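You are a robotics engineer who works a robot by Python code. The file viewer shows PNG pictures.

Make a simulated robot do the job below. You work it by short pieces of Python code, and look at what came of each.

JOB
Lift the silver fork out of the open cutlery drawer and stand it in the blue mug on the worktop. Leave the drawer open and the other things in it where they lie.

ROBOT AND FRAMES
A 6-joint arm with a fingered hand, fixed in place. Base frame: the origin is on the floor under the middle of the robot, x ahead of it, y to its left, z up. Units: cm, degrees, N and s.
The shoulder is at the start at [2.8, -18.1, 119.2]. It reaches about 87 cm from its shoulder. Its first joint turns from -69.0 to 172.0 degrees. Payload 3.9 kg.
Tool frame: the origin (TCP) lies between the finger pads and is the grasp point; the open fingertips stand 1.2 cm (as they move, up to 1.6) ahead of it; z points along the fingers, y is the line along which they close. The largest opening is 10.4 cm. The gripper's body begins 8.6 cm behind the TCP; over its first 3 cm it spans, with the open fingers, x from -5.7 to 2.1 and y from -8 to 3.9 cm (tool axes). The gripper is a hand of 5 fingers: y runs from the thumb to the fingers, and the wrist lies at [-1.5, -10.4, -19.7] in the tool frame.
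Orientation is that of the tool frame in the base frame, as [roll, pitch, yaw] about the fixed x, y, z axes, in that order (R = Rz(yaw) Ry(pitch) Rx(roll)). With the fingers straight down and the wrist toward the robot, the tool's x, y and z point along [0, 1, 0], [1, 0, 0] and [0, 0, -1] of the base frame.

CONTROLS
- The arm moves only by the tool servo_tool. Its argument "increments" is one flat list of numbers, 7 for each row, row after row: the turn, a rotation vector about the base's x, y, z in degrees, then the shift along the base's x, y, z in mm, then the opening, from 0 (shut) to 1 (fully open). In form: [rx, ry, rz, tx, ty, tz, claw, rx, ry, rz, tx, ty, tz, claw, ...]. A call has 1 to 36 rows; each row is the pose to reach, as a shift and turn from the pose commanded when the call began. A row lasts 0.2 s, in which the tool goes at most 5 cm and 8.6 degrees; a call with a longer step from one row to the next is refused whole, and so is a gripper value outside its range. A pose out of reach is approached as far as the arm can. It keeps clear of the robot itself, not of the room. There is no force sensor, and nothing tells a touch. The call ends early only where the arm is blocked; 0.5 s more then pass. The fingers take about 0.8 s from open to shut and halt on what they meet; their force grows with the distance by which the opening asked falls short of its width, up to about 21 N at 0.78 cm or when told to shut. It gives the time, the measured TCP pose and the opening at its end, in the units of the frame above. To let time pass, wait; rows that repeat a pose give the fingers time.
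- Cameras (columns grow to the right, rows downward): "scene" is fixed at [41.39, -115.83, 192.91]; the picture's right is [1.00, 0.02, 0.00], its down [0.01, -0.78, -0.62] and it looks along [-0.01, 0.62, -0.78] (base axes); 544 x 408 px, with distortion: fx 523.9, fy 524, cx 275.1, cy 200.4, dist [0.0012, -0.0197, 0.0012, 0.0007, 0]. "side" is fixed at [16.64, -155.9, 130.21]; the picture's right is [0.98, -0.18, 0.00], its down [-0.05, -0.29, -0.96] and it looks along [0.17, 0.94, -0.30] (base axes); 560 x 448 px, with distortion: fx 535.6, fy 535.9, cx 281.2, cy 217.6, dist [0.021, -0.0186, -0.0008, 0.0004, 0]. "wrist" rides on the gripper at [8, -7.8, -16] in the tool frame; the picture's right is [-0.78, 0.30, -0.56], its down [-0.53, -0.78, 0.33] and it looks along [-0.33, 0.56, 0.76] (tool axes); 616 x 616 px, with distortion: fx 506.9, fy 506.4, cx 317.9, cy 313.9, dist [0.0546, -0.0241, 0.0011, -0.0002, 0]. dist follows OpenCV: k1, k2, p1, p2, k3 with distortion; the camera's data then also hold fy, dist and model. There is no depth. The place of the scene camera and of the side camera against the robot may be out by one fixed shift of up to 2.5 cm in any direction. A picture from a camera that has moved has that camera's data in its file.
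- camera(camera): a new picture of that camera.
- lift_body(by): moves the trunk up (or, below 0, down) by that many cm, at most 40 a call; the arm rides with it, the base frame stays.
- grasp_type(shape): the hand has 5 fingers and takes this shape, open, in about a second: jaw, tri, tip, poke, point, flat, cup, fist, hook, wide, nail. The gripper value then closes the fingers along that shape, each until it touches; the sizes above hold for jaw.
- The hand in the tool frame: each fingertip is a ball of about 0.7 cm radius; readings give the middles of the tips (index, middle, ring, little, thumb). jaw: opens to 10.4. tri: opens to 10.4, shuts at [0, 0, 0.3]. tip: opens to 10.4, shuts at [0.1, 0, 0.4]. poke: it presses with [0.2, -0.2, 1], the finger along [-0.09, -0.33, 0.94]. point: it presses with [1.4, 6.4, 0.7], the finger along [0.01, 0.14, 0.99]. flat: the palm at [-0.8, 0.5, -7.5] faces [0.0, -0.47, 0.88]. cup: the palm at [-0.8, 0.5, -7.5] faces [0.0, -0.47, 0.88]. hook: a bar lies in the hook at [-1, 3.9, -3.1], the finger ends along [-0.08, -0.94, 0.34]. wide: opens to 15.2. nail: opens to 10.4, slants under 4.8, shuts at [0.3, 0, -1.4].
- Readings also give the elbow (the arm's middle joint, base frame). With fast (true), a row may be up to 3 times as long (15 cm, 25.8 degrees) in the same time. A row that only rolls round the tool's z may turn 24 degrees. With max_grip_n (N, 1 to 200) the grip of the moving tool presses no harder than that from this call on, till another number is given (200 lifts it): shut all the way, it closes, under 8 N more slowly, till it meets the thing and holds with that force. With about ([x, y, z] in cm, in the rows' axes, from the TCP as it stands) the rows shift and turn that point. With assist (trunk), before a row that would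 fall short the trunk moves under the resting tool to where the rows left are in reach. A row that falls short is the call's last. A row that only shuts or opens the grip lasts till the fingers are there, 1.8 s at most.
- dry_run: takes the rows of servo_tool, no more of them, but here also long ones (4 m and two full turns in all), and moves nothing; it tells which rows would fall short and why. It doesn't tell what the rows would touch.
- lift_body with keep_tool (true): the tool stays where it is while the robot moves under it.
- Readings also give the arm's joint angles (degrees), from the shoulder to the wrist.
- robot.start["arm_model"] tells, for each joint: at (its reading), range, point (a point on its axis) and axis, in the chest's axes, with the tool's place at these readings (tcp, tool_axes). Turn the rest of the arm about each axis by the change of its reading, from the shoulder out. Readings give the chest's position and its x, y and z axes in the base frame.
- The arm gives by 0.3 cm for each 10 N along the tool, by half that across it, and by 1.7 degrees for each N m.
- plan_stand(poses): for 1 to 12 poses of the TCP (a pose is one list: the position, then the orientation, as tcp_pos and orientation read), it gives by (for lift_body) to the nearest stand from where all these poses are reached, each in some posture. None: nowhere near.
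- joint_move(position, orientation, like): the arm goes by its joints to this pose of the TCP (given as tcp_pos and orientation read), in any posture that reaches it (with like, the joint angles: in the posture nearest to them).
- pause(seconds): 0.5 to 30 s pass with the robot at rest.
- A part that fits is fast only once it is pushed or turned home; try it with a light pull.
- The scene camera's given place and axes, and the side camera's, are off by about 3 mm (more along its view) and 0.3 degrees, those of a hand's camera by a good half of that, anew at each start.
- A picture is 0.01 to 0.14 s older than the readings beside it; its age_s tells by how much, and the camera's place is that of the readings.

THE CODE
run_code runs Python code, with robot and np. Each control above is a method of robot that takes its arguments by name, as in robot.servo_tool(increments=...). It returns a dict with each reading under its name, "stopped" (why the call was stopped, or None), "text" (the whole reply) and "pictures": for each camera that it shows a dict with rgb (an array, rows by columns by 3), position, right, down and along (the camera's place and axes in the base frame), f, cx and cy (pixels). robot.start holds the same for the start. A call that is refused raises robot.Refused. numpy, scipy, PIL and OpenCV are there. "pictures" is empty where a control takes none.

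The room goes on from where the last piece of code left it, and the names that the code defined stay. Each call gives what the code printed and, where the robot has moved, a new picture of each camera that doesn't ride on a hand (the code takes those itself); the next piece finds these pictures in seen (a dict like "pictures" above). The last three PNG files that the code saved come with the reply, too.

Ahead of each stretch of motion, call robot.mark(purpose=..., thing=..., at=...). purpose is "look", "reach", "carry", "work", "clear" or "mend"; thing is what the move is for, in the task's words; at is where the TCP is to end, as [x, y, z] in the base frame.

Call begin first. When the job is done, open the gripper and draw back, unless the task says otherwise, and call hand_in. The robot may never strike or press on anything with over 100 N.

Request:
begin()

```text
The code runs in /workdir/runs/start0.
t: 0.0
tcp_pos: [35.43, -49.64, 126.16]
orientation: [-179.9, -0.2, 90.0]
grip_width: 10.38
shape: jaw
fingertips: [[0.67, 5.8, 0.31], [-1.09, 5.95, 0.32], [-2.8, 5.82, -0.08], [-4.29, 5.67, -1.87], [0.01, -5.89, 0.25]]
joint angles: [46.0, 101.5, 0.0, 107.0, 102.3, -91.6, 16.6]
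elbow: [0.62, -50.69, 126.21]
trunk travel left (down, up): [-29.8, 15.9]
chest position: [-1.17, -0.56, 119.35]
chest axes: [[0.9977, 0.0003, -0.0679], [0.0, 1.0, 0.0042], [0.0679, -0.0042, 0.9977]]
at 0 s; pictures: scene, side
```

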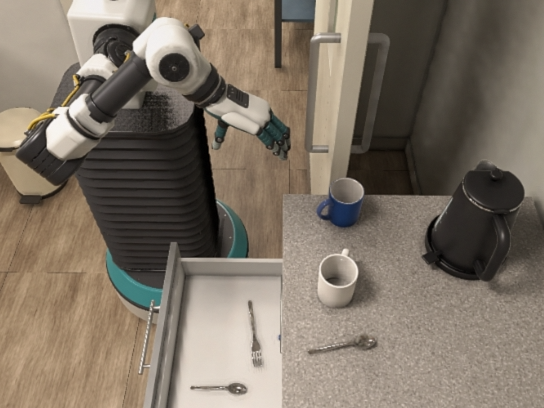

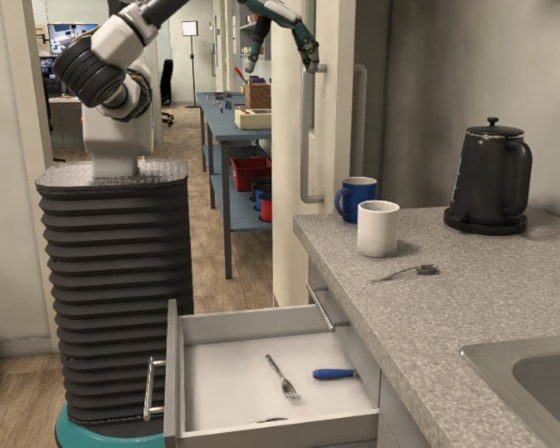

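```python
import numpy as np, cv2
from PIL import Image
s=robot.start
print(s.keys())
print(s['arm_model'])
for k,p in s['pictures'].items():
    print(k,{a:b for a,b in p.items() if a!='rgb'})
def crop(p,box,sc,name):
    im=Image.fromarray(np.asarray(p['rgb']).astype(np.uint8)).crop(box)
    im=im.resize((im.width*sc,im.height*sc),Image.BICUBIC); im.save(name)
crop(s['pictures']['scene'],(130,160,400,408),4,'a.png')
crop(s['pictures']['side'],(140,160,440,448),4,'b.png')
w=robot.camera(camera='wrist')
p=w['pictures']['wrist']; print({a:b for a,b in p.items() if a!='rgb'})
Image.fromarray(p['rgb']).save('c.png')
```

```text
dict_keys(['stopped', 'text', 't', 'tcp_pos', 'orientation', 'grip_width', 'shape', 'fingertips', 'joint angles', 'elbow', 'trunk travel left (down, up)', 'chest position', 'chest axes', 'pictures', 'arm_model'])
{'at': [46.02, 101.5, 0.0, 107.04, 102.34, -91.59, 16.58], 'range': [[-66.0, 170.0], [-23.0, 147.0], [0.0, 0.0], [2.0, 144.0], [-164.0, 164.0], [-115.0, 115.0], [-172.0, 172.0]], 'point': [[3.98, -10.66, 0.15], [3.97, -17.63, 0.18], [2.55, -27.35, 1.6], [1.29, -50.03, 7.05], [8.33, -50.01, 14.35], [24.21, -49.96, 28.87], [27.81, -49.99, 24.71]], 'axis': [[-0.0003, -1.0, 0.0042], [-0.6944, -0.0028, -0.7196], [0.0, 0.0, 0.0], [-0.7051, 0.2025, 0.6796], [0.706, 0.2896, 0.6462], [0.2151, -0.9571, 0.1939], [0.6548, -0.006, -0.7558]], 'slides': [False, False, False, False, False, False, False], 'tcp': [35.98, -48.6, 9.89], 'tool_axes': [[0.0006, 1.0, -0.0074], [0.9977, -0.0001, 0.0681], [0.0681, -0.0074, -0.9976]]}
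scene {'position': array([  41.39, -115.83,  192.91]), 'right': array([0.9998, 0.0179, 0.    ]), 'down': array([ 0.014 , -0.7813, -0.624 ]), 'along': array([-0.0112,  0.6239, -0.7814]), 'f': 523.9, 'cx': 275.1, 'cy': 200.4, 'fy': 524.0, 'dist': array([ 0.0012, -0.0197,  0.0012,  0.0007,  0.    ]), 'model': 'radial', 'age_s': 0.055}
wrist {'position': array([ 27.65, -41.69, 142.37]), 'right': array([ 0.296 , -0.777 ,  0.5556]), 'down': array([-0.7769, -0.5342, -0.3331]), 'along': array([ 0.5556, -0.3331, -0.7618]), 'f': 506.9, 'cx': 317.9, 'cy': 313.9, 'fy': 506.4, 'dist': array([ 0.0546, -0.0241,  0.0011, -0.0002,  0.    ]), 'model': 'radial', 'age_s': 0.051}
side {'position': array([  16.64, -155.9 ,  130.21]), 'right': array([ 0.9834, -0.1812,  0.    ]), 'down': array([-0.0537, -0.2911, -0.9552]), 'along': array([ 0.1731,  0.9394, -0.296 ]), 'f': 535.6, 'cx': 281.2, 'cy': 217.6, 'fy': 535.9, 'dist': array([ 0.021 , -0.0186, -0.0008,  0.0004,  0.    ]), 'model': 'radial', 'age_s': 0.085}
{'position': array([ 27.65, -41.69, 142.37]), 'right': array([ 0.296 , -0.777 ,  0.5556]), 'down': array([-0.7769, -0.5342, -0.3331]), 'along': array([ 0.5556, -0.3331, -0.7618]), 'f': 506.9, 'cx': 317.9, 'cy': 313.9, 'fy': 506.4, 'dist': array([ 0.0546, -0.0241,  0.0011, -0.0002,  0.    ]), 'model': 'radial', 'age_s': 0.051}
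at 0 s; pictures: a.png, b.png, c.png
```

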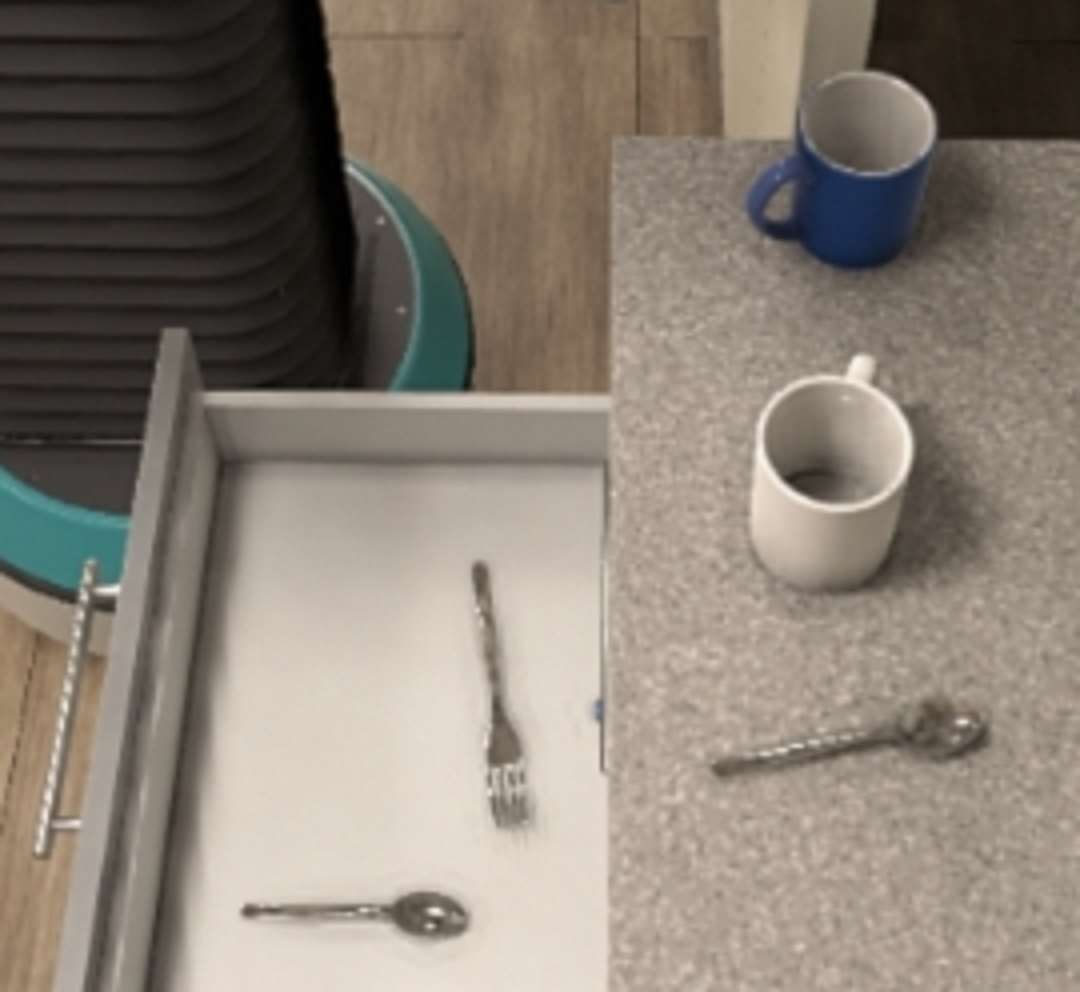

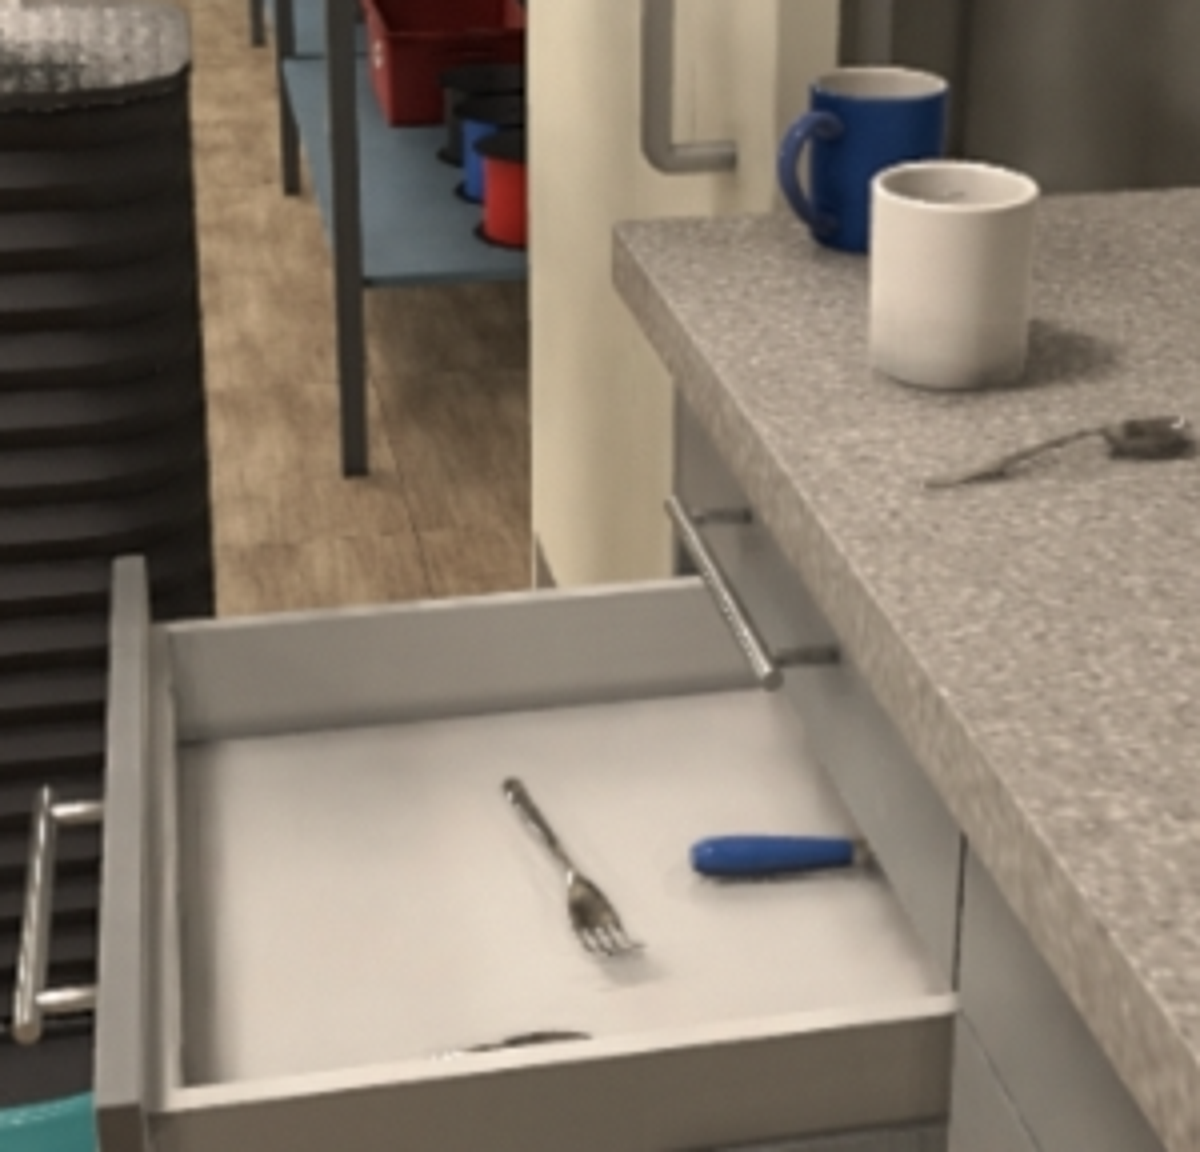

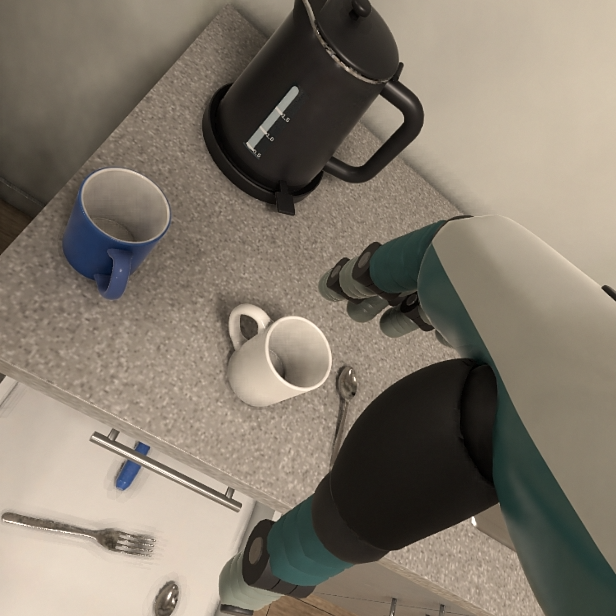

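```python
P0={'scene':s['pictures']['scene'],'side':s['pictures']['side'],'wrist':p}
crop(p,(0,400,260,616),4,'a.png')
crop(p,(40,150,380,470),3,'b.png')
def ray(p,uv):
    K=np.array([[p['f'],0,p['cx']],[0,p['fy'],p['cy']],[0,0,1]])
    xy=cv2.undistortPoints(np.array([[uv]],float),K,np.array(p['dist'],float))[0,0]
    d=xy[0]*np.array(p['right'])+xy[1]*np.array(p['down'])+np.array(p['along'])
    return np.array(p['position'],float),d/np.linalg.norm(d)
def proj(p,X,off=0):
    X=np.atleast_2d(X)-np.array(p['position'])-off
    c=np.c_[X@p['right'],X@p['down'],X@p['along']]
    K=np.array([[p['f'],0,p['cx']],[0,p['fy'],p['cy']],[0,0,1]])
    return cv2.projectPoints(c,np.zeros(3),np.zeros(3),K,np.array(p['dist'],float))[0][:,0]
def tri(rays):
    A=np.zeros((3,3));b=np.zeros(3)
    for o,d in rays:
        M=np.eye(3)-np.outer(d,d);A+=M;b+=M@o
    X=np.linalg.solve(A,b)
    return X,[round(float(np.linalg.norm(np.cross(X-o,d))),2) for o,d in rays]
def onz(p,uv,z,off=0):
    o,d=ray(p,uv);o=o+off;return o+d*(z-o[2])/d[2]
sc=lambda x,y:(130+x/4-.5,160+y/4-.5)
sd=lambda x,y:(140+x/4-.5,160+y/4-.5)
F={'fork_end':(sc(479,562),sd(510,779),(2,517)),
'fork_tip':(sc(512,826),sd(620,952),(155,546)),
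'blue_rim':(sc(867,123),sd(879,83),(125,205)),
'white_rim':(sc(836,441),sd(955,185),(298,353)),
'knife_end':(sc(593,711),sd(692,857),(119,488)),
'spoonbowl':(sc(958,733),sd(1160,435),(347,382)),
}
for k,v in F.items():
    r=[ray(P0[c],u) for c,u in zip(['scene','side','wrist'],v)]
    print(k,tri(r),tri(r[:2]),tri([r[0],r[2]]),tri(r[1:]))
```

```text
fork_end (array([ 32.89568622, -46.44838875,  62.10234802]), [0.36, 0.57, 0.65]) (array([ 33.15299942, -47.34021615,  62.95121082]), [0.13, 0.13]) (array([ 32.63259726, -46.21062359,  60.78478159]), [0.27, 0.27]) (array([ 32.86239281, -46.25038245,  62.23191841]), [0.58, 0.58])
fork_tip (array([ 35.92803085, -65.67455507,  63.52329418]), [0.34, 0.24, 0.27]) (array([ 35.96717813, -66.23120007,  64.17457422]), [0.11, 0.11]) (array([ 35.91634905, -65.71580492,  62.6706331 ]), [0.1, 0.1]) (array([ 35.87040858, -65.46285392,  63.64550028]), [0.15, 0.15])
blue_rim (array([ 56.36222388, -38.58996605, 100.86554541]), [0.38, 0.71, 0.6]) (array([ 56.26500265, -39.85963734, 101.71195833]), [0.16, 0.16]) (array([ 56.43722096, -38.20947529,  99.84013415]), [0.02, 0.02]) (array([ 56.40695556, -38.35941258, 100.99319729]), [0.61, 0.61])
white_rim (array([ 53.26992658, -59.77417003, 100.75119772]), [0.25, 0.69, 0.67]) (array([ 53.29246212, -60.59616647, 101.5397719 ]), [0.12, 0.12]) (array([ 53.23123149, -59.67753952,  99.92658392]), [0.18, 0.18]) (array([ 53.23038744, -59.57526622, 100.86988015]), [0.66, 0.66])
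knife_end (array([ 41.11449786, -57.57229359,  62.98983175]), [0.42, 0.65, 0.6]) (array([ 41.21604009, -58.59565534,  64.10939281]), [0.19, 0.19]) (array([ 40.92665449, -57.46734883,  61.66832811]), [0.11, 0.11]) (array([ 41.15652401, -57.30401844,  63.10231467]), [0.57, 0.57])
spoonbowl (array([ 59.30754712, -71.48837286,  91.80272672]), [0.38, 0.71, 0.95]) (array([ 59.46915162, -72.02652877,  92.620173  ]), [0.02, 0.02]) (array([ 59.34706025, -71.50365834,  90.81755411]), [0.5, 0.5]) (array([ 59.07676989, -71.34995299,  91.91487311]), [0.81, 0.81])
at 0 s; pictures: a.png, b.png
```

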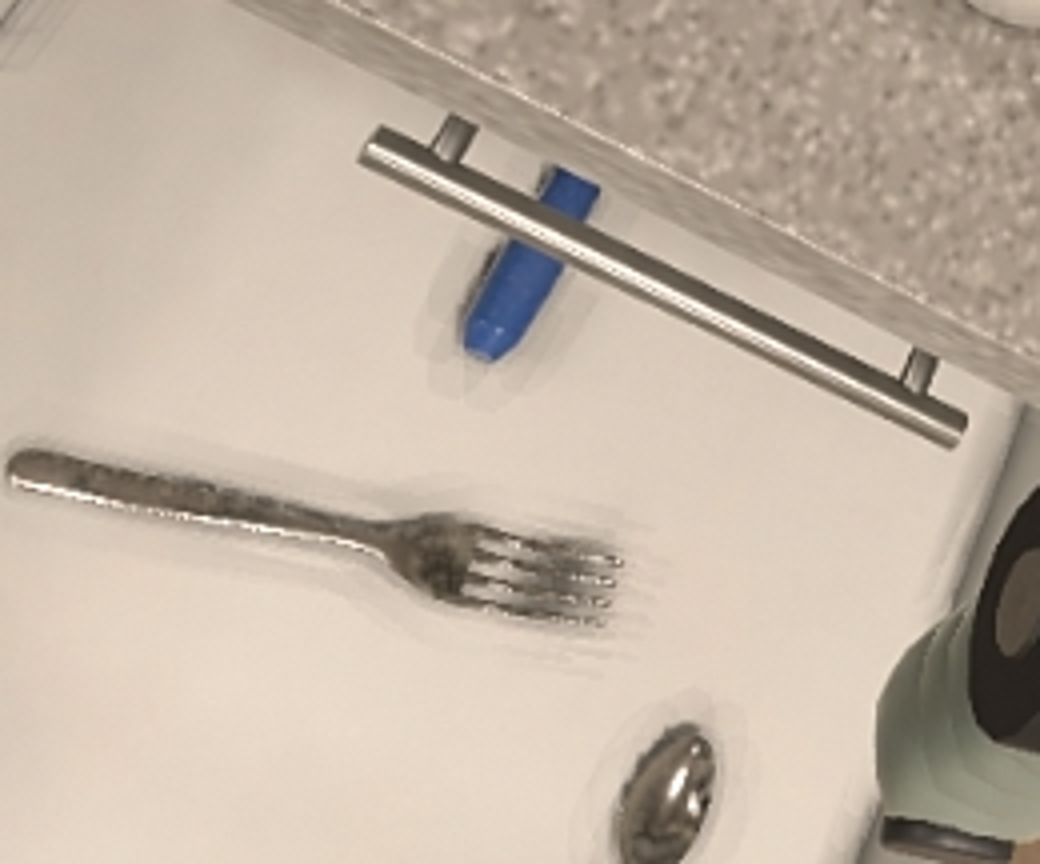

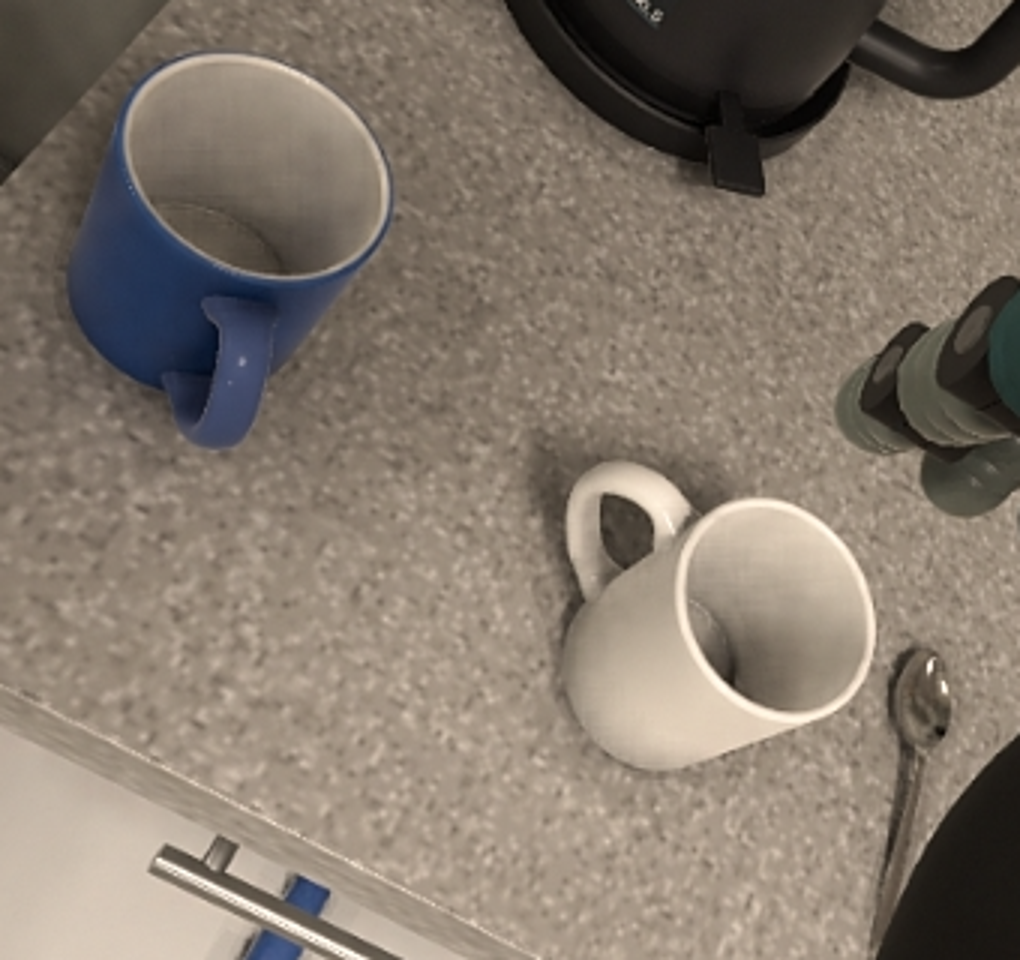

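```python
from scipy.spatial.transform import Rotation as Rot
from scipy.optimize import least_squares
wa=lambda x,y:(0+x/4-.5,400+y/4-.5)
wb=lambda x,y:(40+x/3-.5,150+y/3-.5)
F={'fork_end':(sc(479,562),sd(510,779),wa(8,468)),
'fork_tip':(sc(512,826),sd(620,952),wa(614,592)),
'blue_rim':(sc(867,123),sd(879,83),wb(257,167)),
'white_rim':(sc(836,441),sd(955,185),wb(776,611)),
'knife_end':(sc(593,711),sd(692,857),wa(480,355)),
'bar1':(None,sd(672,503),wa(370,145)),
'bar2':(None,sd(771,680),wa(960,432)),
'knob':((496,173),(493,120),(361,9)),
}
def res(x):
    out=[]
    for i,(k,v) in enumerate(F.items()):
        X=x[3+3*i:6+3*i]
        for c,u in zip(['scene','side','wrist'],v):
            if u is None: continue
            out+=list(proj(P0[c],X,x[:3] if c!='wrist' else 0)[0]-u)
    return np.array(out)
x0=np.r_[0,0,0,np.concatenate([tri([ray(P0[c],u) for c,u in zip(['scene','side','wrist'],v) if u is not None])[0] for v in F.values()])]
r=least_squares(res,x0); print(r.x[:3]); 
for k,X in zip(F,r.x[3:].reshape(-1,3)):print(k,X.round(2))
print(r.fun.round(1))
J=r.jac;print(np.sqrt(np.diag(np.linalg.inv(J.T@J)))[:6])
OFF=r.x[:3]
def Rm(o): return Rot.from_euler('xyz',o,degrees=True).as_matrix()
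tips=np.array(s['tcp_pos'])+np.array(s['fingertips'])@Rm(s['orientation']).T
def overlay(p,box,sc,name,pts,off=0,col=(255,0,0),pts2=None):
    im=Image.fromarray(np.asarray(p['rgb']).astype(np.uint8)).crop(box)
    im=np.array(im.resize((im.width*sc,im.height*sc),Image.BICUBIC))
    for u in proj(p,pts,off):
        cv2.circle(im,(int((u[0]+.5-box[0])*sc),int((u[1]+.5-box[1])*sc)),3,col,-1)
    if pts2 is not None:
        for u in proj(p,pts2,0):
            cv2.circle(im,(int((u[0]+.5-box[0])*sc),int((u[1]+.5-box[1])*sc)),3,(0,255,0),-1)
    Image.fromarray(im).save(name)
overlay(P0['scene'],(190,80,320,180),8,'a.png',tips,OFF,pts2=tips)
overlay(P0['side'],(220,0,350,100),8,'b.png',tips,OFF,pts2=tips)
overlay(P0['wrist'],(200,200,500,616),3,'c.png',tips)
```

```text
[-0.62882148  1.09180739 -0.93369234]
fork_end [ 32.39 -46.12  61.88]
fork_tip [ 35.41 -65.31  63.43]
blue_rim [ 55.86 -38.31 100.64]
white_rim [ 52.66 -59.48 100.57]
knife_end [ 40.62 -57.33  62.98]
bar1 [ 41.56 -48.5   79.73]
bar2 [ 41.59 -68.52  79.65]
knob [ 83.   -45.97 114.89]
[-0.  -0.1 -1.2  0.1  0.3 -0.5 -0.2  0.2  1.1 -0.2 -0.4  0.5  1.4 -0.9
 -0.4 -0.  -0.1  0.6  0.5  0.2 -0.7  0.   0.1 -0.1  0.8 -0.  -0.9  0.1
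  0.2 -0.1  0.1 -0.  -0.   0.  -0.1  0.   0.  -0.1  1.   1.8 -1.6 -0.6
 -0.1 -0.4]
[0.10677603 0.17377974 0.19532697 0.09952509 0.11352346 0.33527155]
at 0 s; pictures: a.png, b.png, c.png
```

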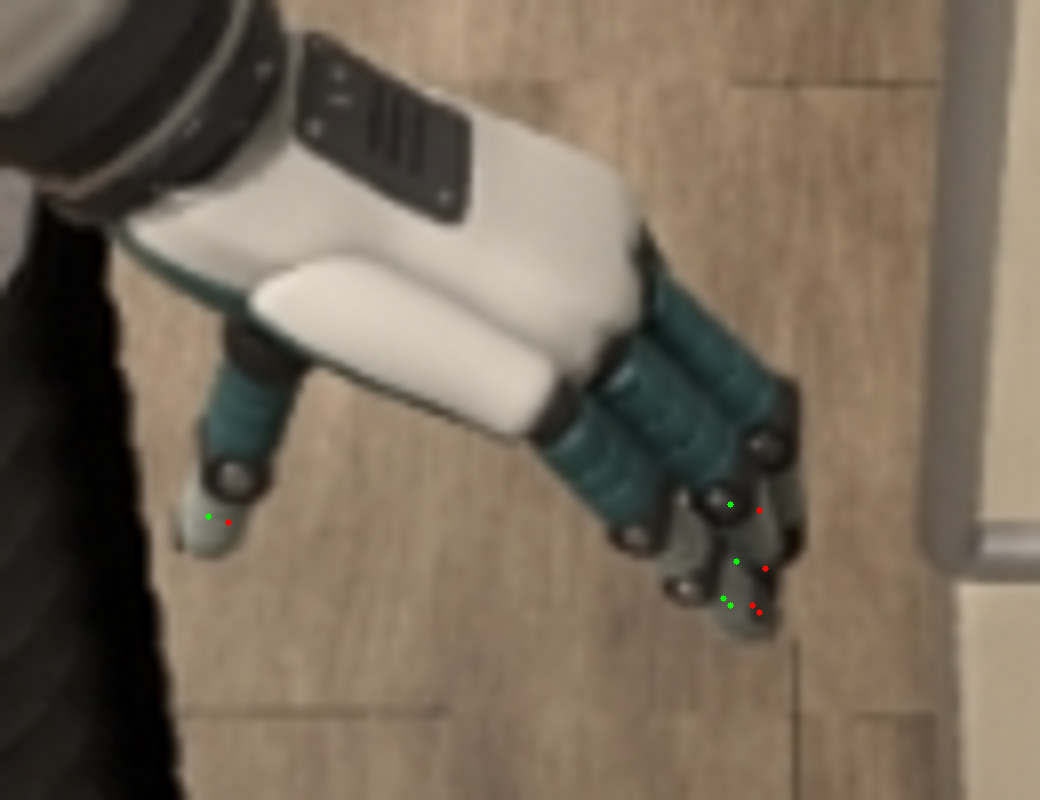

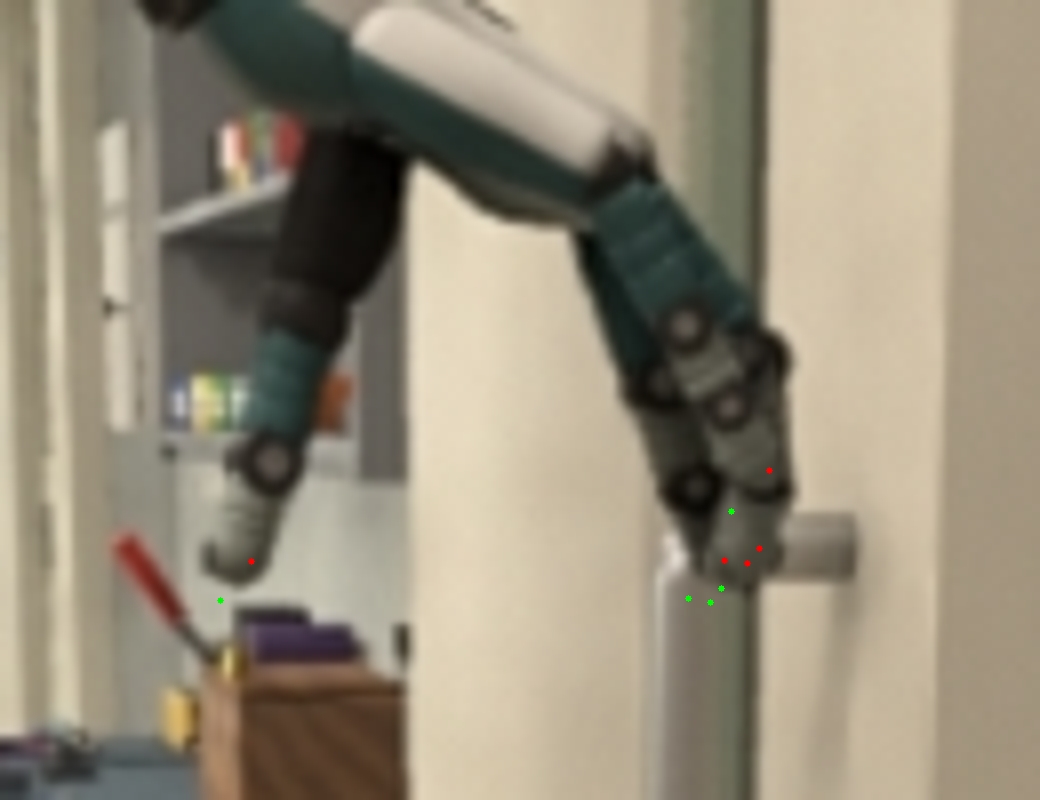

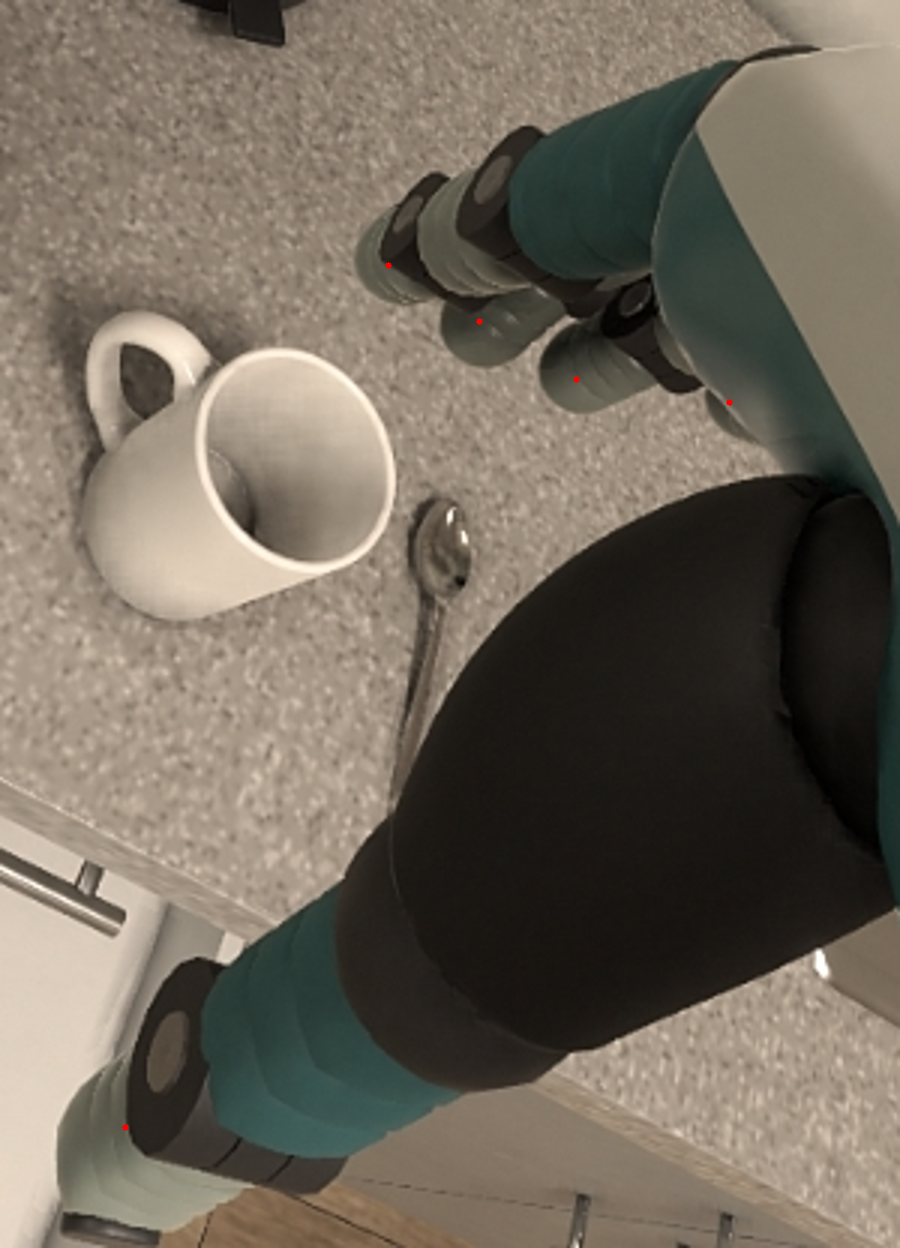

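```python
OFF=np.array([-0.5,1.05,-0.93])
def rays2(a,b):
    o,d=ray(P0['scene'],a);o2,d2=ray(P0['side'],b)
    return tri([(o+OFF,d),(o2+OFF,d2)])
print('front panel top far corner',rays2(sc(175,329),sd(128,557)))
print('side wall top far-left',rays2(sc(205,398),sd(165,628)))
print('floor far-left',rays2(sc(222,462),sd(180,742)))
print('worktop corner',rays2(sc(612,138),sd(614,223)))
print('neck',rays2(sc(498,705),sd(571,872)))
print('drawer bar',rays2(sc(91,563),sd(47,790)),rays2(sc(42,852),sd(25,1035)))
print('spoon end worktop',rays2(sc(712,768),sd(928,485)))
print('near wall', onz(P0['side'],sd(165,1100),70.5,OFF), onz(P0['side'],sd(950,1003),70.5,OFF))
print('spoon in drawer',onz(P0['scene'],sc(242,911),62,OFF),onz(P0['scene'],sc(470,917),63,OFF))
print('door handle',rays2((313,149),(305,199)),rays2((313,37),(304,69)))
for u in [wb(122,140),wb(392,195),wb(215,52),wb(295,283)]:
    print(onz(P0['wrist'],u,100.6))
am=s['arm_model']
AX=np.array(am['axis']);PT=np.array(am['point']);Q0=np.array(am['at']);RG=np.array(am['range'])
def fk(q,st=s,dz=0):
    R=np.eye(3);t=np.zeros(3);pts=[]
    for i in range(7):
        pts.append(R@PT[i]+t)
        if i==2: continue
        Ri=Rot.from_rotvec(AX[i]/np.linalg.norm(AX[i])*np.radians(q[i]-Q0[i])).as_matrix()
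        t=R@(PT[i]-Ri@PT[i])+t;R=R@Ri
    C=np.array(st['chest axes']).T;c=np.array(st['chest position'])+[0,0,dz]
    return C@(R@np.array(am['tcp'])+t)+c, C@R@np.array(am['tool_axes']).T, np.array(pts)@C.T+c
print(fk(Q0))
crop(P0['side'],(250,340,320,410),14,'a.png')
crop(P0['scene'],(220,295,290,375),12,'b.png')
```

```text
front panel top far corner (array([ 11.43702805, -34.27638204,  72.31343942]), [0.01, 0.01])
side wall top far-left (array([ 13.48653484, -37.82425022,  69.18539056]), [0.03, 0.03])
floor far-left (array([ 13.89498768, -38.69357764,  62.03714516]), [0.06, 0.06])
worktop corner (array([ 41.44417647, -32.3056696 ,  91.16378621]), [0.21, 0.21])
neck (array([ 34.36108241, -56.91324881,  62.56692056]), [0.05, 0.05])
drawer bar (array([  6.84608555, -48.72375542,  65.67840703]), [0.05, 0.05]) (array([  6.69930912, -67.87577012,  64.49261056]), [0.01, 0.01])
spoon end worktop (array([ 46.91346225, -72.96206538,  91.13162093]), [0.33, 0.33])
near wall [ 13.32814774 -81.06683854  70.5       ] [ 46.44164778 -80.97702634  70.5       ]
spoon in drawer [ 19.04796844 -70.40942552  62.        ] [ 33.21140093 -70.85764207  63.        ]
door handle (array([ 48.94033811, -15.44500236,  90.24791908]), [0.42, 0.42]) (array([ 47.54908274, -15.59727902, 124.96286322]), [0.19, 0.19])
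[ 54.11250764 -35.06192161 100.6       ]
[ 57.91885977 -41.87073354 100.6       ]
[ 58.60131824 -35.41631497 100.6       ]
[ 53.21119312 -41.03047334 100.6       ]
(array([ 35.398777, -49.190744, 126.570091]), array([[ 9.61600000e-05,  1.00002928e+00,  2.06330000e-04],
       [ 1.00003126e+00, -8.67100000e-05, -3.18965000e-03],
       [-3.22372000e-03,  1.99120000e-04, -9.99960590e-01]]), array([[  2.811031, -11.219436, 119.184641],
       [  2.803091, -18.189565, 119.185977],
       [  1.482775, -27.915955, 120.658305],
       [  0.595728, -50.619223, 126.086068],
       [  8.115206, -50.627771, 132.891346],
       [ 24.94459 , -50.633991, 146.299908],
       [ 28.253846, -50.645439, 141.90491 ]]))
at 0 s; pictures: a.png, b.png
```

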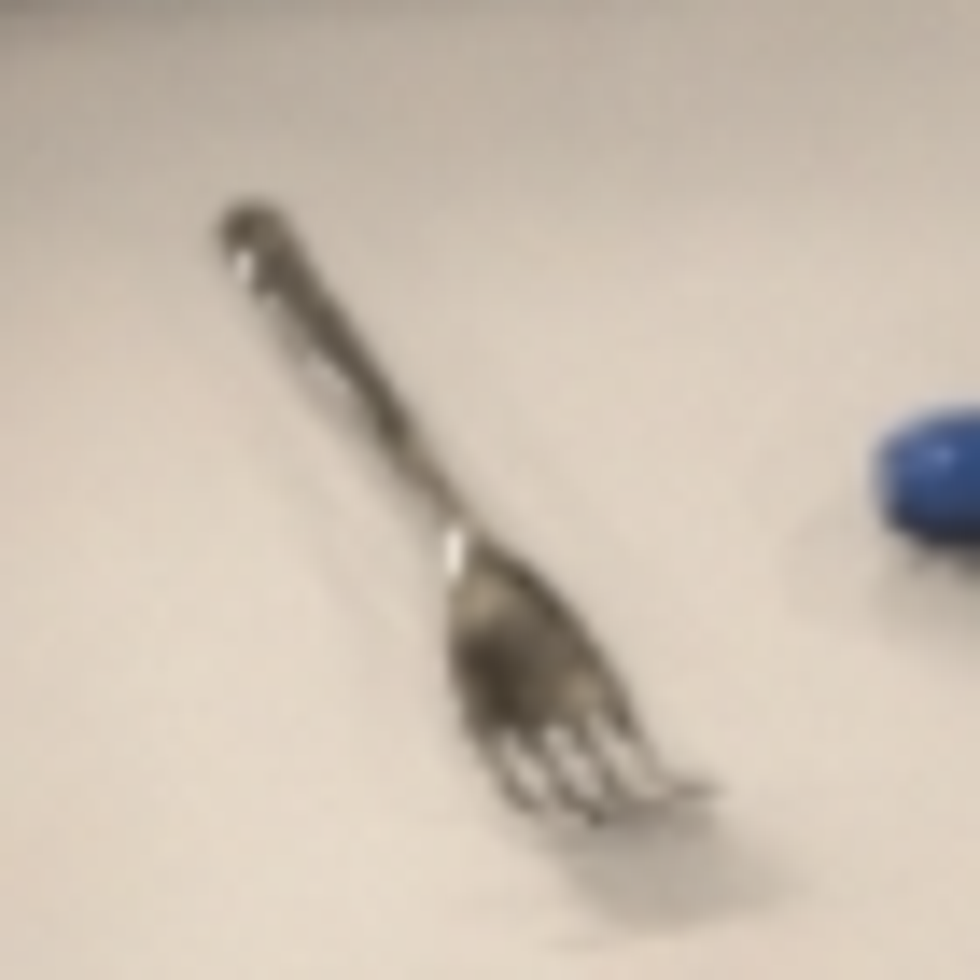

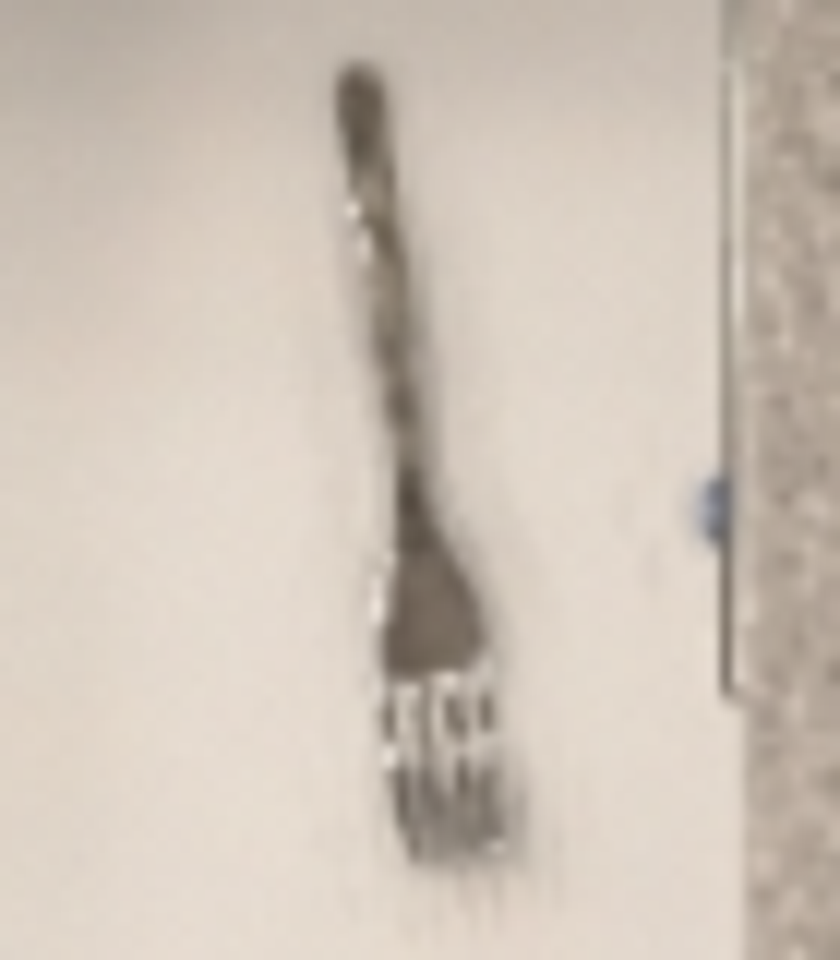

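```python
def ik(pos,R,q0,st=s,dz=0):
    idx=[0,1,3,4,5,6]
    def f(x):
        q=np.zeros(7);q[idx]=x
        p_,R_,_=fk(q,st,dz)
        return np.r_[p_-pos,np.degrees(Rot.from_matrix(R_@R.T).as_rotvec())*0.3]
    r=least_squares(f,np.clip(np.array(q0)[idx],RG[idx,0]+.1,RG[idx,1]-.1),bounds=(RG[idx,0],RG[idx,1]))
    q=np.zeros(7);q[idx]=r.x
    return q,np.linalg.norm(r.fun)
def eul(R): return Rot.from_matrix(R).as_euler('xyz',degrees=True)
fe=np.array([32.39,-46.12,61.9]);ft=np.array([35.41,-65.31,63.4])
ax=(fe-ft);ax[2]=0;ax/=np.linalg.norm(ax)
zt=np.array([0,0,-1.]);Rg=np.c_[ax,np.cross(zt,ax),zt];print(eul(Rg))
G=fe-ax*5;G[2]=61.5
def Rplace(a,tilt):
    d=np.array([np.cos(np.radians(a)),np.sin(np.radians(a)),0]);t=np.radians(tilt)
    z=d*np.cos(t)-np.array([0,0,1])*np.sin(t);x=d*np.sin(t)+np.array([0,0,1])*np.cos(t)
    return np.c_[x,np.cross(z,x),z]
np.set_printoptions(precision=2,suppress=True,linewidth=150)
for dz in [0,-10,-20]:
    q=Q0
    for z in [110,95,80,70,61.5]:
        q,e=ik(np.array([G[0],G[1],z]),Rg,q,dz=dz);print(dz,z,q,round(e,2),'elbow',fk(q,dz=dz)[2][3])
for dz in [0,-10]:
  for a in [0,30,60]:
    for z in [118,107]:
        q,e=ik(np.array([57,-38,z]),Rplace(a,20),[10,20,0,100,90,-20,0],dz=dz);print(dz,a,z,q,round(e,2),'elbow',fk(q,dz=dz)[2][3])
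print(robot.plan_stand(poses=[list(G)+list(eul(Rg)),[57,-38,118]+list(eul(Rplace(30,20))),[57,-38,107]+list(eul(Rplace(30,20)))])['text'])
```

```text
[180.           0.          98.94349343]
0 110 [ 28.24  92.37   0.    98.51 101.53 -94.39  -0.48] 7.12 elbow [  4.96 -51.26 121.67]
0 95 [ -2.57  93.38   0.    93.59 106.74 -68.18 -12.08] 8.69 elbow [  6.   -51.23 120.79]
0 80 [-43.85 103.26   0.    85.73 164.   -21.35 -66.49] 4.77 elbow [ 10.44 -50.4  122.08]
0 70 [-66.   108.26   0.    98.78 116.57  19.32 -17.62] 0.39 elbow [ 13.58 -49.62 119.95]
0 61.5 [-66.   105.66   0.   100.32 122.69  18.58 -27.2 ] 8.24 elbow [ 12.23 -50.06 119.45]
-10 110 [  46.27   92.37    0.    100.51  101.39 -102.86    3.91] 3.58 elbow [  4.09 -51.26 112.22]
-10 95 [ 18.38  92.47   0.    97.13 102.12 -87.54  -3.44] 8.18 elbow [  5.34 -51.25 111.32]
-10 80 [-14.24  94.75   0.    91.36 113.29 -54.97 -19.62] 8.13 elbow [  6.5  -51.17 110.87]
-10 70 [-43.85 103.26   0.    85.73 164.   -21.35 -66.49] 4.77 elbow [ 10.44 -50.4  112.08]
-10 61.5 [-57.79 102.55   0.    99.56 122.93  11.09 -28.71] 0.0 elbow [ 10.56 -50.49 109.97]
-20 110 [ 38.19 115.69   0.    95.57 120.75 -84.78  -2.6 ] 0.0 elbow [ -2.81 -48.01 112.73]
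-20 95 [ 37.6   92.36   0.    99.63 101.39 -99.48   1.94] 5.57 elbow [  4.54 -51.26 101.98]
-20 80 [  8.13  92.75   0.    95.49 103.61 -78.88  -7.15] 8.7 elbow [  5.67 -51.25 101.  ]
-20 70 [-14.24  94.75   0.    91.36 113.3  -54.97 -19.62] 8.13 elbow [  6.5  -51.17 100.87]
-20 61.5 [-41.   102.9    0.    84.96 157.92 -26.18 -60.33] 5.54 elbow [ 10.15 -50.45 102.32]
0 0 118 [ 42.62  32.37   0.   122.93 164.    99.57 -75.86] 2.5 elbow [ 22.63 -35.91  99.25]
0 0 107 [ 24.36  35.76   0.   122.79 164.    85.46 -61.4 ] 1.7 elbow [ 15.   -37.53  95.08]
0 30 118 [ -5.61  99.33   0.   120.28  12.56 -38.24 168.48] 0.0 elbow [  6.64 -50.85 123.99]
0 30 107 [ 10.2   47.57   0.   119.53  13.18 -51.81 115.76] 0.0 elbow [  8.23 -42.62  97.33]
0 60 118 [ 25.59  71.98   0.   107.93  83.   -42.02  74.62] 0.0 elbow [  9.37 -49.66 110.78]
0 60 107 [ 10.29  69.37   0.   107.09  82.07 -28.36  67.43] 0.0 elbow [  7.08 -49.16 107.94]
-10 0 118 [-10.96 129.49   0.   117.93 164.    53.53  42.89] 12.09 elbow [ 11.09 -43.73 128.77]
-10 0 107 [ 40.83  32.7    0.   123.19 164.    98.45 -74.51] 2.48 elbow [ 21.93 -36.07  88.72]
-10 30 118 [ 50.73  42.75   0.   118.24  29.41 -87.43  99.41] 0.0 elbow [ 22.58 -40.65  94.74]
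-10 30 107 [ -7.14  98.8    0.   119.98  10.06 -37.98 170.11] 0.0 elbow [  6.71 -50.89 113.59]
-10 60 118 [ 51.28  59.54   0.   102.67  76.74 -68.4   75.56] 0.0 elbow [ 17.18 -46.71 100.03]
-10 60 107 [ 23.38  72.69   0.   108.13  83.25 -39.76  74.32] 0.0 elbow [  8.91 -49.79 100.91]
by: 0.0
at 0 s; pictures: scene, side
```

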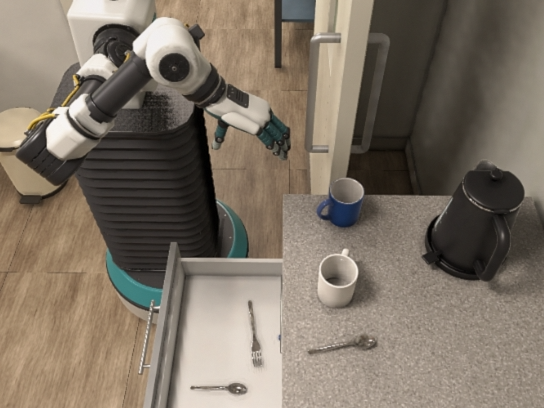

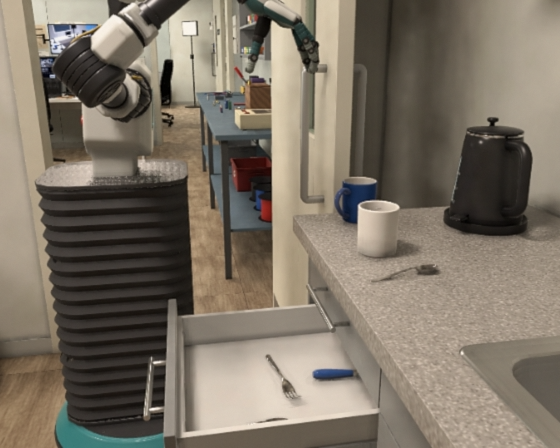

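```python
rng=np.random.default_rng(0)
def allik(pos,R,st=s,dz=0,n=40):
    sol=[]
    for i in range(n):
        q,e=ik(np.array(pos,float),R,rng.uniform(RG[:,0],RG[:,1]+1e-6),st,dz)
        if e<0.05 and not any(np.abs(q-o).max()<2 for o in sol): sol.append(q)
    return sol
import time
t0=time.time()
for dz in [0,-5,-10]:
    for z in [75,61.5]:
        for q in allik([G[0],G[1],z],Rg,dz=dz,n=25): print(dz,z,q,'elbow',fk(q,dz=dz)[2][3],'wrist',fk(q,dz=dz)[2][5])
print(time.time()-t0)
for a in [30,45,60]:
    for q in allik([57,-38,112],Rplace(a,20),n=25): print(a,q,'elbow',fk(q)[2][3],'wrist',fk(q)[2][5])
```

```text
0 61.5 [-11.88  47.1    0.    56.27 -73.39  32.04 105.84] elbow [ -0.44 -42.43  96.7 ] wrist [ 23.08 -54.17  81.23]
0 61.5 [-15.38  48.35   0.    81.51  69.88 -30.66 -29.25] elbow [ -1.63 -42.92  97.45] wrist [ 23.08 -54.17  81.23]
-5 61.5 [-20.65  56.3    0.    67.78 -70.96  28.5  116.17] elbow [ -2.1  -45.72  96.25] wrist [ 23.08 -54.17  81.23]
-5 61.5 [-24.71  58.51   0.    91.96  67.35 -25.97 -14.4 ] elbow [ -2.84 -46.41  97.58] wrist [ 23.08 -54.17  81.23]
-10 61.5 [-33.61  69.47   0.    78.2  -56.75  20.1  118.07] elbow [ -1.88 -49.18  98.17] wrist [ 23.08 -54.17  81.23]
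-10 61.5 [-42.22  76.88   0.    99.36  55.43 -10.02  15.29] elbow [ -0.53 -50.42 101.83] wrist [ 23.08 -54.17  81.23]
9.752934217453003
30 [  17.36   77.42    0.    109.91 -139.9    43.53  -59.94] elbow [  7.39 -50.49 112.88] wrist [ 35.27 -38.47 117.33]
30 [ 16.14  51.4    0.   121.95  18.87 -58.38 115.61] elbow [ 10.11 -44.05  99.65] wrist [ 35.28 -38.47 117.34]
45 [  11.78   78.55    0.     96.39 -100.67   24.96 -102.19] elbow [  6.67 -50.62 113.09] wrist [ 36.14 -44.08 117.33]
45 [-10.28 102.5    0.    96.23 -84.42   0.43 -97.03] elbow [  7.46 -50.5  125.41] wrist [ 36.14 -44.08 117.33]
45 [-10.31 105.6    0.    96.29 -97.65   0.06 -80.73] elbow [  7.89 -50.07 127.08] wrist [ 36.14 -44.08 117.33]
45 [-11.32  91.72   0.   109.39   2.37 -13.34 165.4 ] elbow [  5.95 -51.27 119.36] wrist [ 36.14 -44.08 117.34]
45 [  7.15  71.18   0.   116.51  38.99 -33.09 113.92] elbow [  6.4  -49.51 108.7 ] wrist [ 36.14 -44.08 117.34]
60 [ 14.79  73.29   0.   108.31  83.17 -31.55  71.97] elbow [  7.54 -49.89 110.41] wrist [ 38.42 -49.28 117.33]
60 [-14.49 101.18   0.   106.59  58.13   6.14 113.6 ] elbow [  7.67 -50.66 124.34] wrist [ 38.42 -49.27 117.34]
60 [  21.27   65.32    0.     83.8   -73.99   40.63 -144.94] elbow [  9.79 -48.26 106.89] wrist [ 38.42 -49.27 117.33]
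60 [ -19.98  119.95    0.     87.29 -136.78  -23.42  -32.55] elbow [ 12.23 -46.86 133.09] wrist [ 38.42 -49.27 117.33]
at 0 s; pictures: none, as the robot has not moved
```

```python
boxes={'worktop':([41.3,-130,87.5],[110,-32,91.2]),'cab':([44,-130,0],[110,-34,88]),'bar':([40.8,-68.6,79],[44,-48.4,80.4]),
'front':([11.3,-84,58],[13.4,-34,72.5]),'wallL':([13,-38.7,60],[45,-37.2,70]),'wallR':([13,-82,60],[45,-79,70]),
'white':([48.5,-63.7,91],[56.9,-52,100.7]),'blue':([49.5,-43,91],[60,-34.3,100.7]),'kettle':([72,-56,91],[92,-34,116]),'door':([47,-18,0],[62,60,200]),
'trunk':([-25,-20,20],[17,20,100])}
# hand spheres in tool frame (centre, radius)
HS=[([0.6,5.9,0.3],.9),([-2.8,6,0],.9),([-4.3,5.7,-1.9],.9),([0,-6,0.2],.9),([0.8,6,-3.5],1.3),([-4.5,5.5,-5],1.3),([0,-6,-4],1.5),([0,-5.5,-8],2.2),
([0,2,-9],2.3),([-3.7,2,-9],2.3),([-1.5,-3,-12],4.3),([-1.5,-7,-16],4.3),([-1.5,-10.4,-19.7],5.5),([8,-7.8,-16],3)]
def sdbox(P,lo,hi):
    d=np.maximum(np.array(lo)-P,P-np.array(hi));return np.linalg.norm(np.maximum(d,0),axis=1)+np.minimum(d.max(1),0)
def clear(q,st=s,HS=HS,skip=()):
    p_,R_,J=fk(q,st)
    C=np.array([c for c,r in HS])@R_.T+p_;r=np.array([r for c,r in HS])
    fa=np.array([J[4]+(J[5]-J[4])*t for t in np.linspace(0,1,4)]+[J[3]]);C=np.r_[C,fa];r=np.r_[r,[5]*4,7]
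    out={k:(sdbox(C,*b)-r) for k,b in boxes.items() if k not in skip}
    k=min(out,key=lambda k:out[k].min());return k,round(out[k].min(),1),int(out[k].argmin())
qg=np.array([-15.38,48.35,0,81.51,69.88,-30.66,-29.25])
def tiltR(t): return Rot.from_rotvec(Rg[:,0]*np.radians(t)).as_matrix()@Rg
for pos,t in [([31,-51,70],0),([30,-50,76],10),([28,-48,80],15),([28,-46,76],10),([28,-48,85],25)]:
    q1,e=ik(np.array(pos,float),tiltR(t),qg);print(pos,t,q1,round(e,2))
    for u in np.linspace(0,1,9):
        q=Q0+(q1-Q0)*u;p_,R_,J=fk(q);print('   ',p_,R_[:,2],clear(q))
```

```text
[31, -51, 70] 0 [-45.15  74.82   0.    98.71  50.23  -7.21  18.05] 0.0
    [ 35.4  -49.19 126.57] [ 0. -0. -1.] ('white', np.float64(25.9), 0)
    [ 41.18 -49.95 120.87] [ 0.01  0.01 -1.  ] ('white', np.float64(19.3), 0)
    [ 45.44 -50.72 113.97] [ 0.02  0.01 -1.  ] ('white', np.float64(12.3), 0)
    [ 47.91 -51.42 106.24] [ 0.03  0.   -1.  ] ('white', np.float64(4.6), 0)
    [ 48.42 -51.97  98.08] [ 0.03 -0.01 -1.  ] ('white', np.float64(-3.3), 1)
    [ 46.91 -52.28  89.94] [ 0.03 -0.01 -1.  ] ('white', np.float64(-5.1), 5)
    [ 43.4  -52.27  82.26] [ 0.03 -0.02 -1.  ] ('cab', np.float64(-6.4), 1)
    [ 38.03 -51.86  75.48] [ 0.02 -0.02 -1.  ] ('bar', np.float64(-1.4), 4)
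    [ 31. -51.  70.] [ 0.  0. -1.] ('bar', np.float64(4.1), 5)
[30, -50, 76] 10 [-38.26  87.09   0.   103.16  74.72 -29.72   8.51] 3.61
    [ 35.4  -49.19 126.57] [ 0. -0. -1.] ('white', np.float64(25.9), 0)
    [ 39.58 -49.38 121.21] [-0.04 -0.   -1.  ] ('white', np.float64(19.6), 1)
    [ 42.64 -49.58 114.97] [-0.07  0.   -1.  ] ('white', np.float64(12.9), 1)
    [ 44.42 -49.77 108.11] [-0.11 -0.   -0.99] ('white', np.float64(5.9), 1)
    [ 44.8  -49.95 100.88] [-0.14 -0.   -0.99] ('white', np.float64(-1.2), 1)
    [ 43.73 -50.08  93.57] [-0.18 -0.01 -0.98] ('white', np.float64(-3.2), 5)
    [ 41.2  -50.16  86.48] [-0.22 -0.01 -0.98] ('cab', np.float64(-3.8), 1)
    [ 37.28 -50.17  79.88] [-0.26 -0.01 -0.97] ('worktop', np.float64(-2.8), 9)
    [ 32.08 -50.09  74.07] [-0.29 -0.01 -0.96] ('bar', np.float64(1.0), 5)
[28, -48, 80] 15 [-29.06  86.54   0.   109.16  74.51 -51.45  12.57] 5.53
    [ 35.4  -49.19 126.57] [ 0. -0. -1.] ('white', np.float64(25.9), 0)
    [ 38.64 -49.26 121.38] [-0.06 -0.01 -1.  ] ('white', np.float64(19.8), 0)
    [ 40.93 -49.28 115.54] [-0.13 -0.02 -0.99] ('white', np.float64(13.3), 1)
    [ 42.16 -49.22 109.23] [-0.19 -0.03 -0.98] ('white', np.float64(6.6), 1)
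    [ 42.26 -49.1  102.66] [-0.25 -0.04 -0.97] ('white', np.float64(-0.1), 1)
    [ 41.19 -48.89  96.03] [-0.31 -0.05 -0.95] ('white', np.float64(-1.2), 5)
    [ 38.94 -48.6   89.56] [-0.36 -0.05 -0.93] ('worktop', np.float64(-2.7), 2)
    [ 35.56 -48.23  83.46] [-0.42 -0.06 -0.91] ('worktop', np.float64(-2.7), 9)
    [ 31.11 -47.77  77.92] [-0.47 -0.06 -0.88] ('bar', np.float64(0.5), 5)
[28, -46, 76] 10 [-41.45  82.25   0.   113.43  47.15 -36.16  31.6 ] 4.47
    [ 35.4  -49.19 126.57] [ 0. -0. -1.] ('white', np.float64(25.9), 0)
    [ 39.73 -49.72 120.86] [-0.04 -0.03 -1.  ] ('white', np.float64(19.1), 0)
    [ 42.81 -50.05 114.29] [-0.08 -0.05 -1.  ] ('white', np.float64(12.1), 0)
    [ 44.49 -50.13 107.15] [-0.12 -0.08 -0.99] ('white', np.float64(4.9), 0)
    [ 44.67 -49.88  99.73] [-0.16 -0.1  -0.98] ('white', np.float64(-1.8), 1)
    [ 43.32 -49.29  92.33] [-0.19 -0.11 -0.98] ('white', np.float64(-2.5), 5)
    [ 40.44 -48.33  85.27] [-0.23 -0.11 -0.97] ('cab', np.float64(-3.3), 1)
    [ 36.11 -46.98  78.86] [-0.26 -0.11 -0.96] ('worktop', np.float64(-1.7), 9)
    [ 30.45 -45.25  73.39] [-0.3  -0.09 -0.95] ('bar', np.float64(2.5), 5)
[28, -48, 85] 25 [-18.51  87.82   0.   110.69  81.04 -70.    11.94] 4.77
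    [ 35.4  -49.19 126.57] [ 0. -0. -1.] ('white', np.float64(25.9), 0)
    [ 37.7  -49.19 121.78] [-0.08 -0.02 -1.  ] ('white', np.float64(20.3), 0)
    [ 39.24 -49.14 116.58] [-0.17 -0.03 -0.99] ('white', np.float64(14.4), 1)
    [ 39.98 -49.04 111.08] [-0.25 -0.04 -0.97] ('white', np.float64(8.4), 1)
    [ 39.87 -48.89 105.42] [-0.32 -0.05 -0.94] ('white', np.float64(3.1), 1)
    [ 38.88 -48.68  99.72] [-0.4  -0.06 -0.92] ('white', np.float64(1.3), 5)
    [ 37.   -48.43  94.14] [-0.47 -0.07 -0.88] ('worktop', np.float64(-1.0), 0)
    [ 34.27 -48.13  88.8 ] [-0.54 -0.08 -0.84] ('worktop', np.float64(-2.2), 5)
    [ 30.72 -47.78  83.85] [-0.6  -0.09 -0.79] ('worktop', np.float64(0.7), 9)
at 0 s; pictures: none, as the robot has not moved
```

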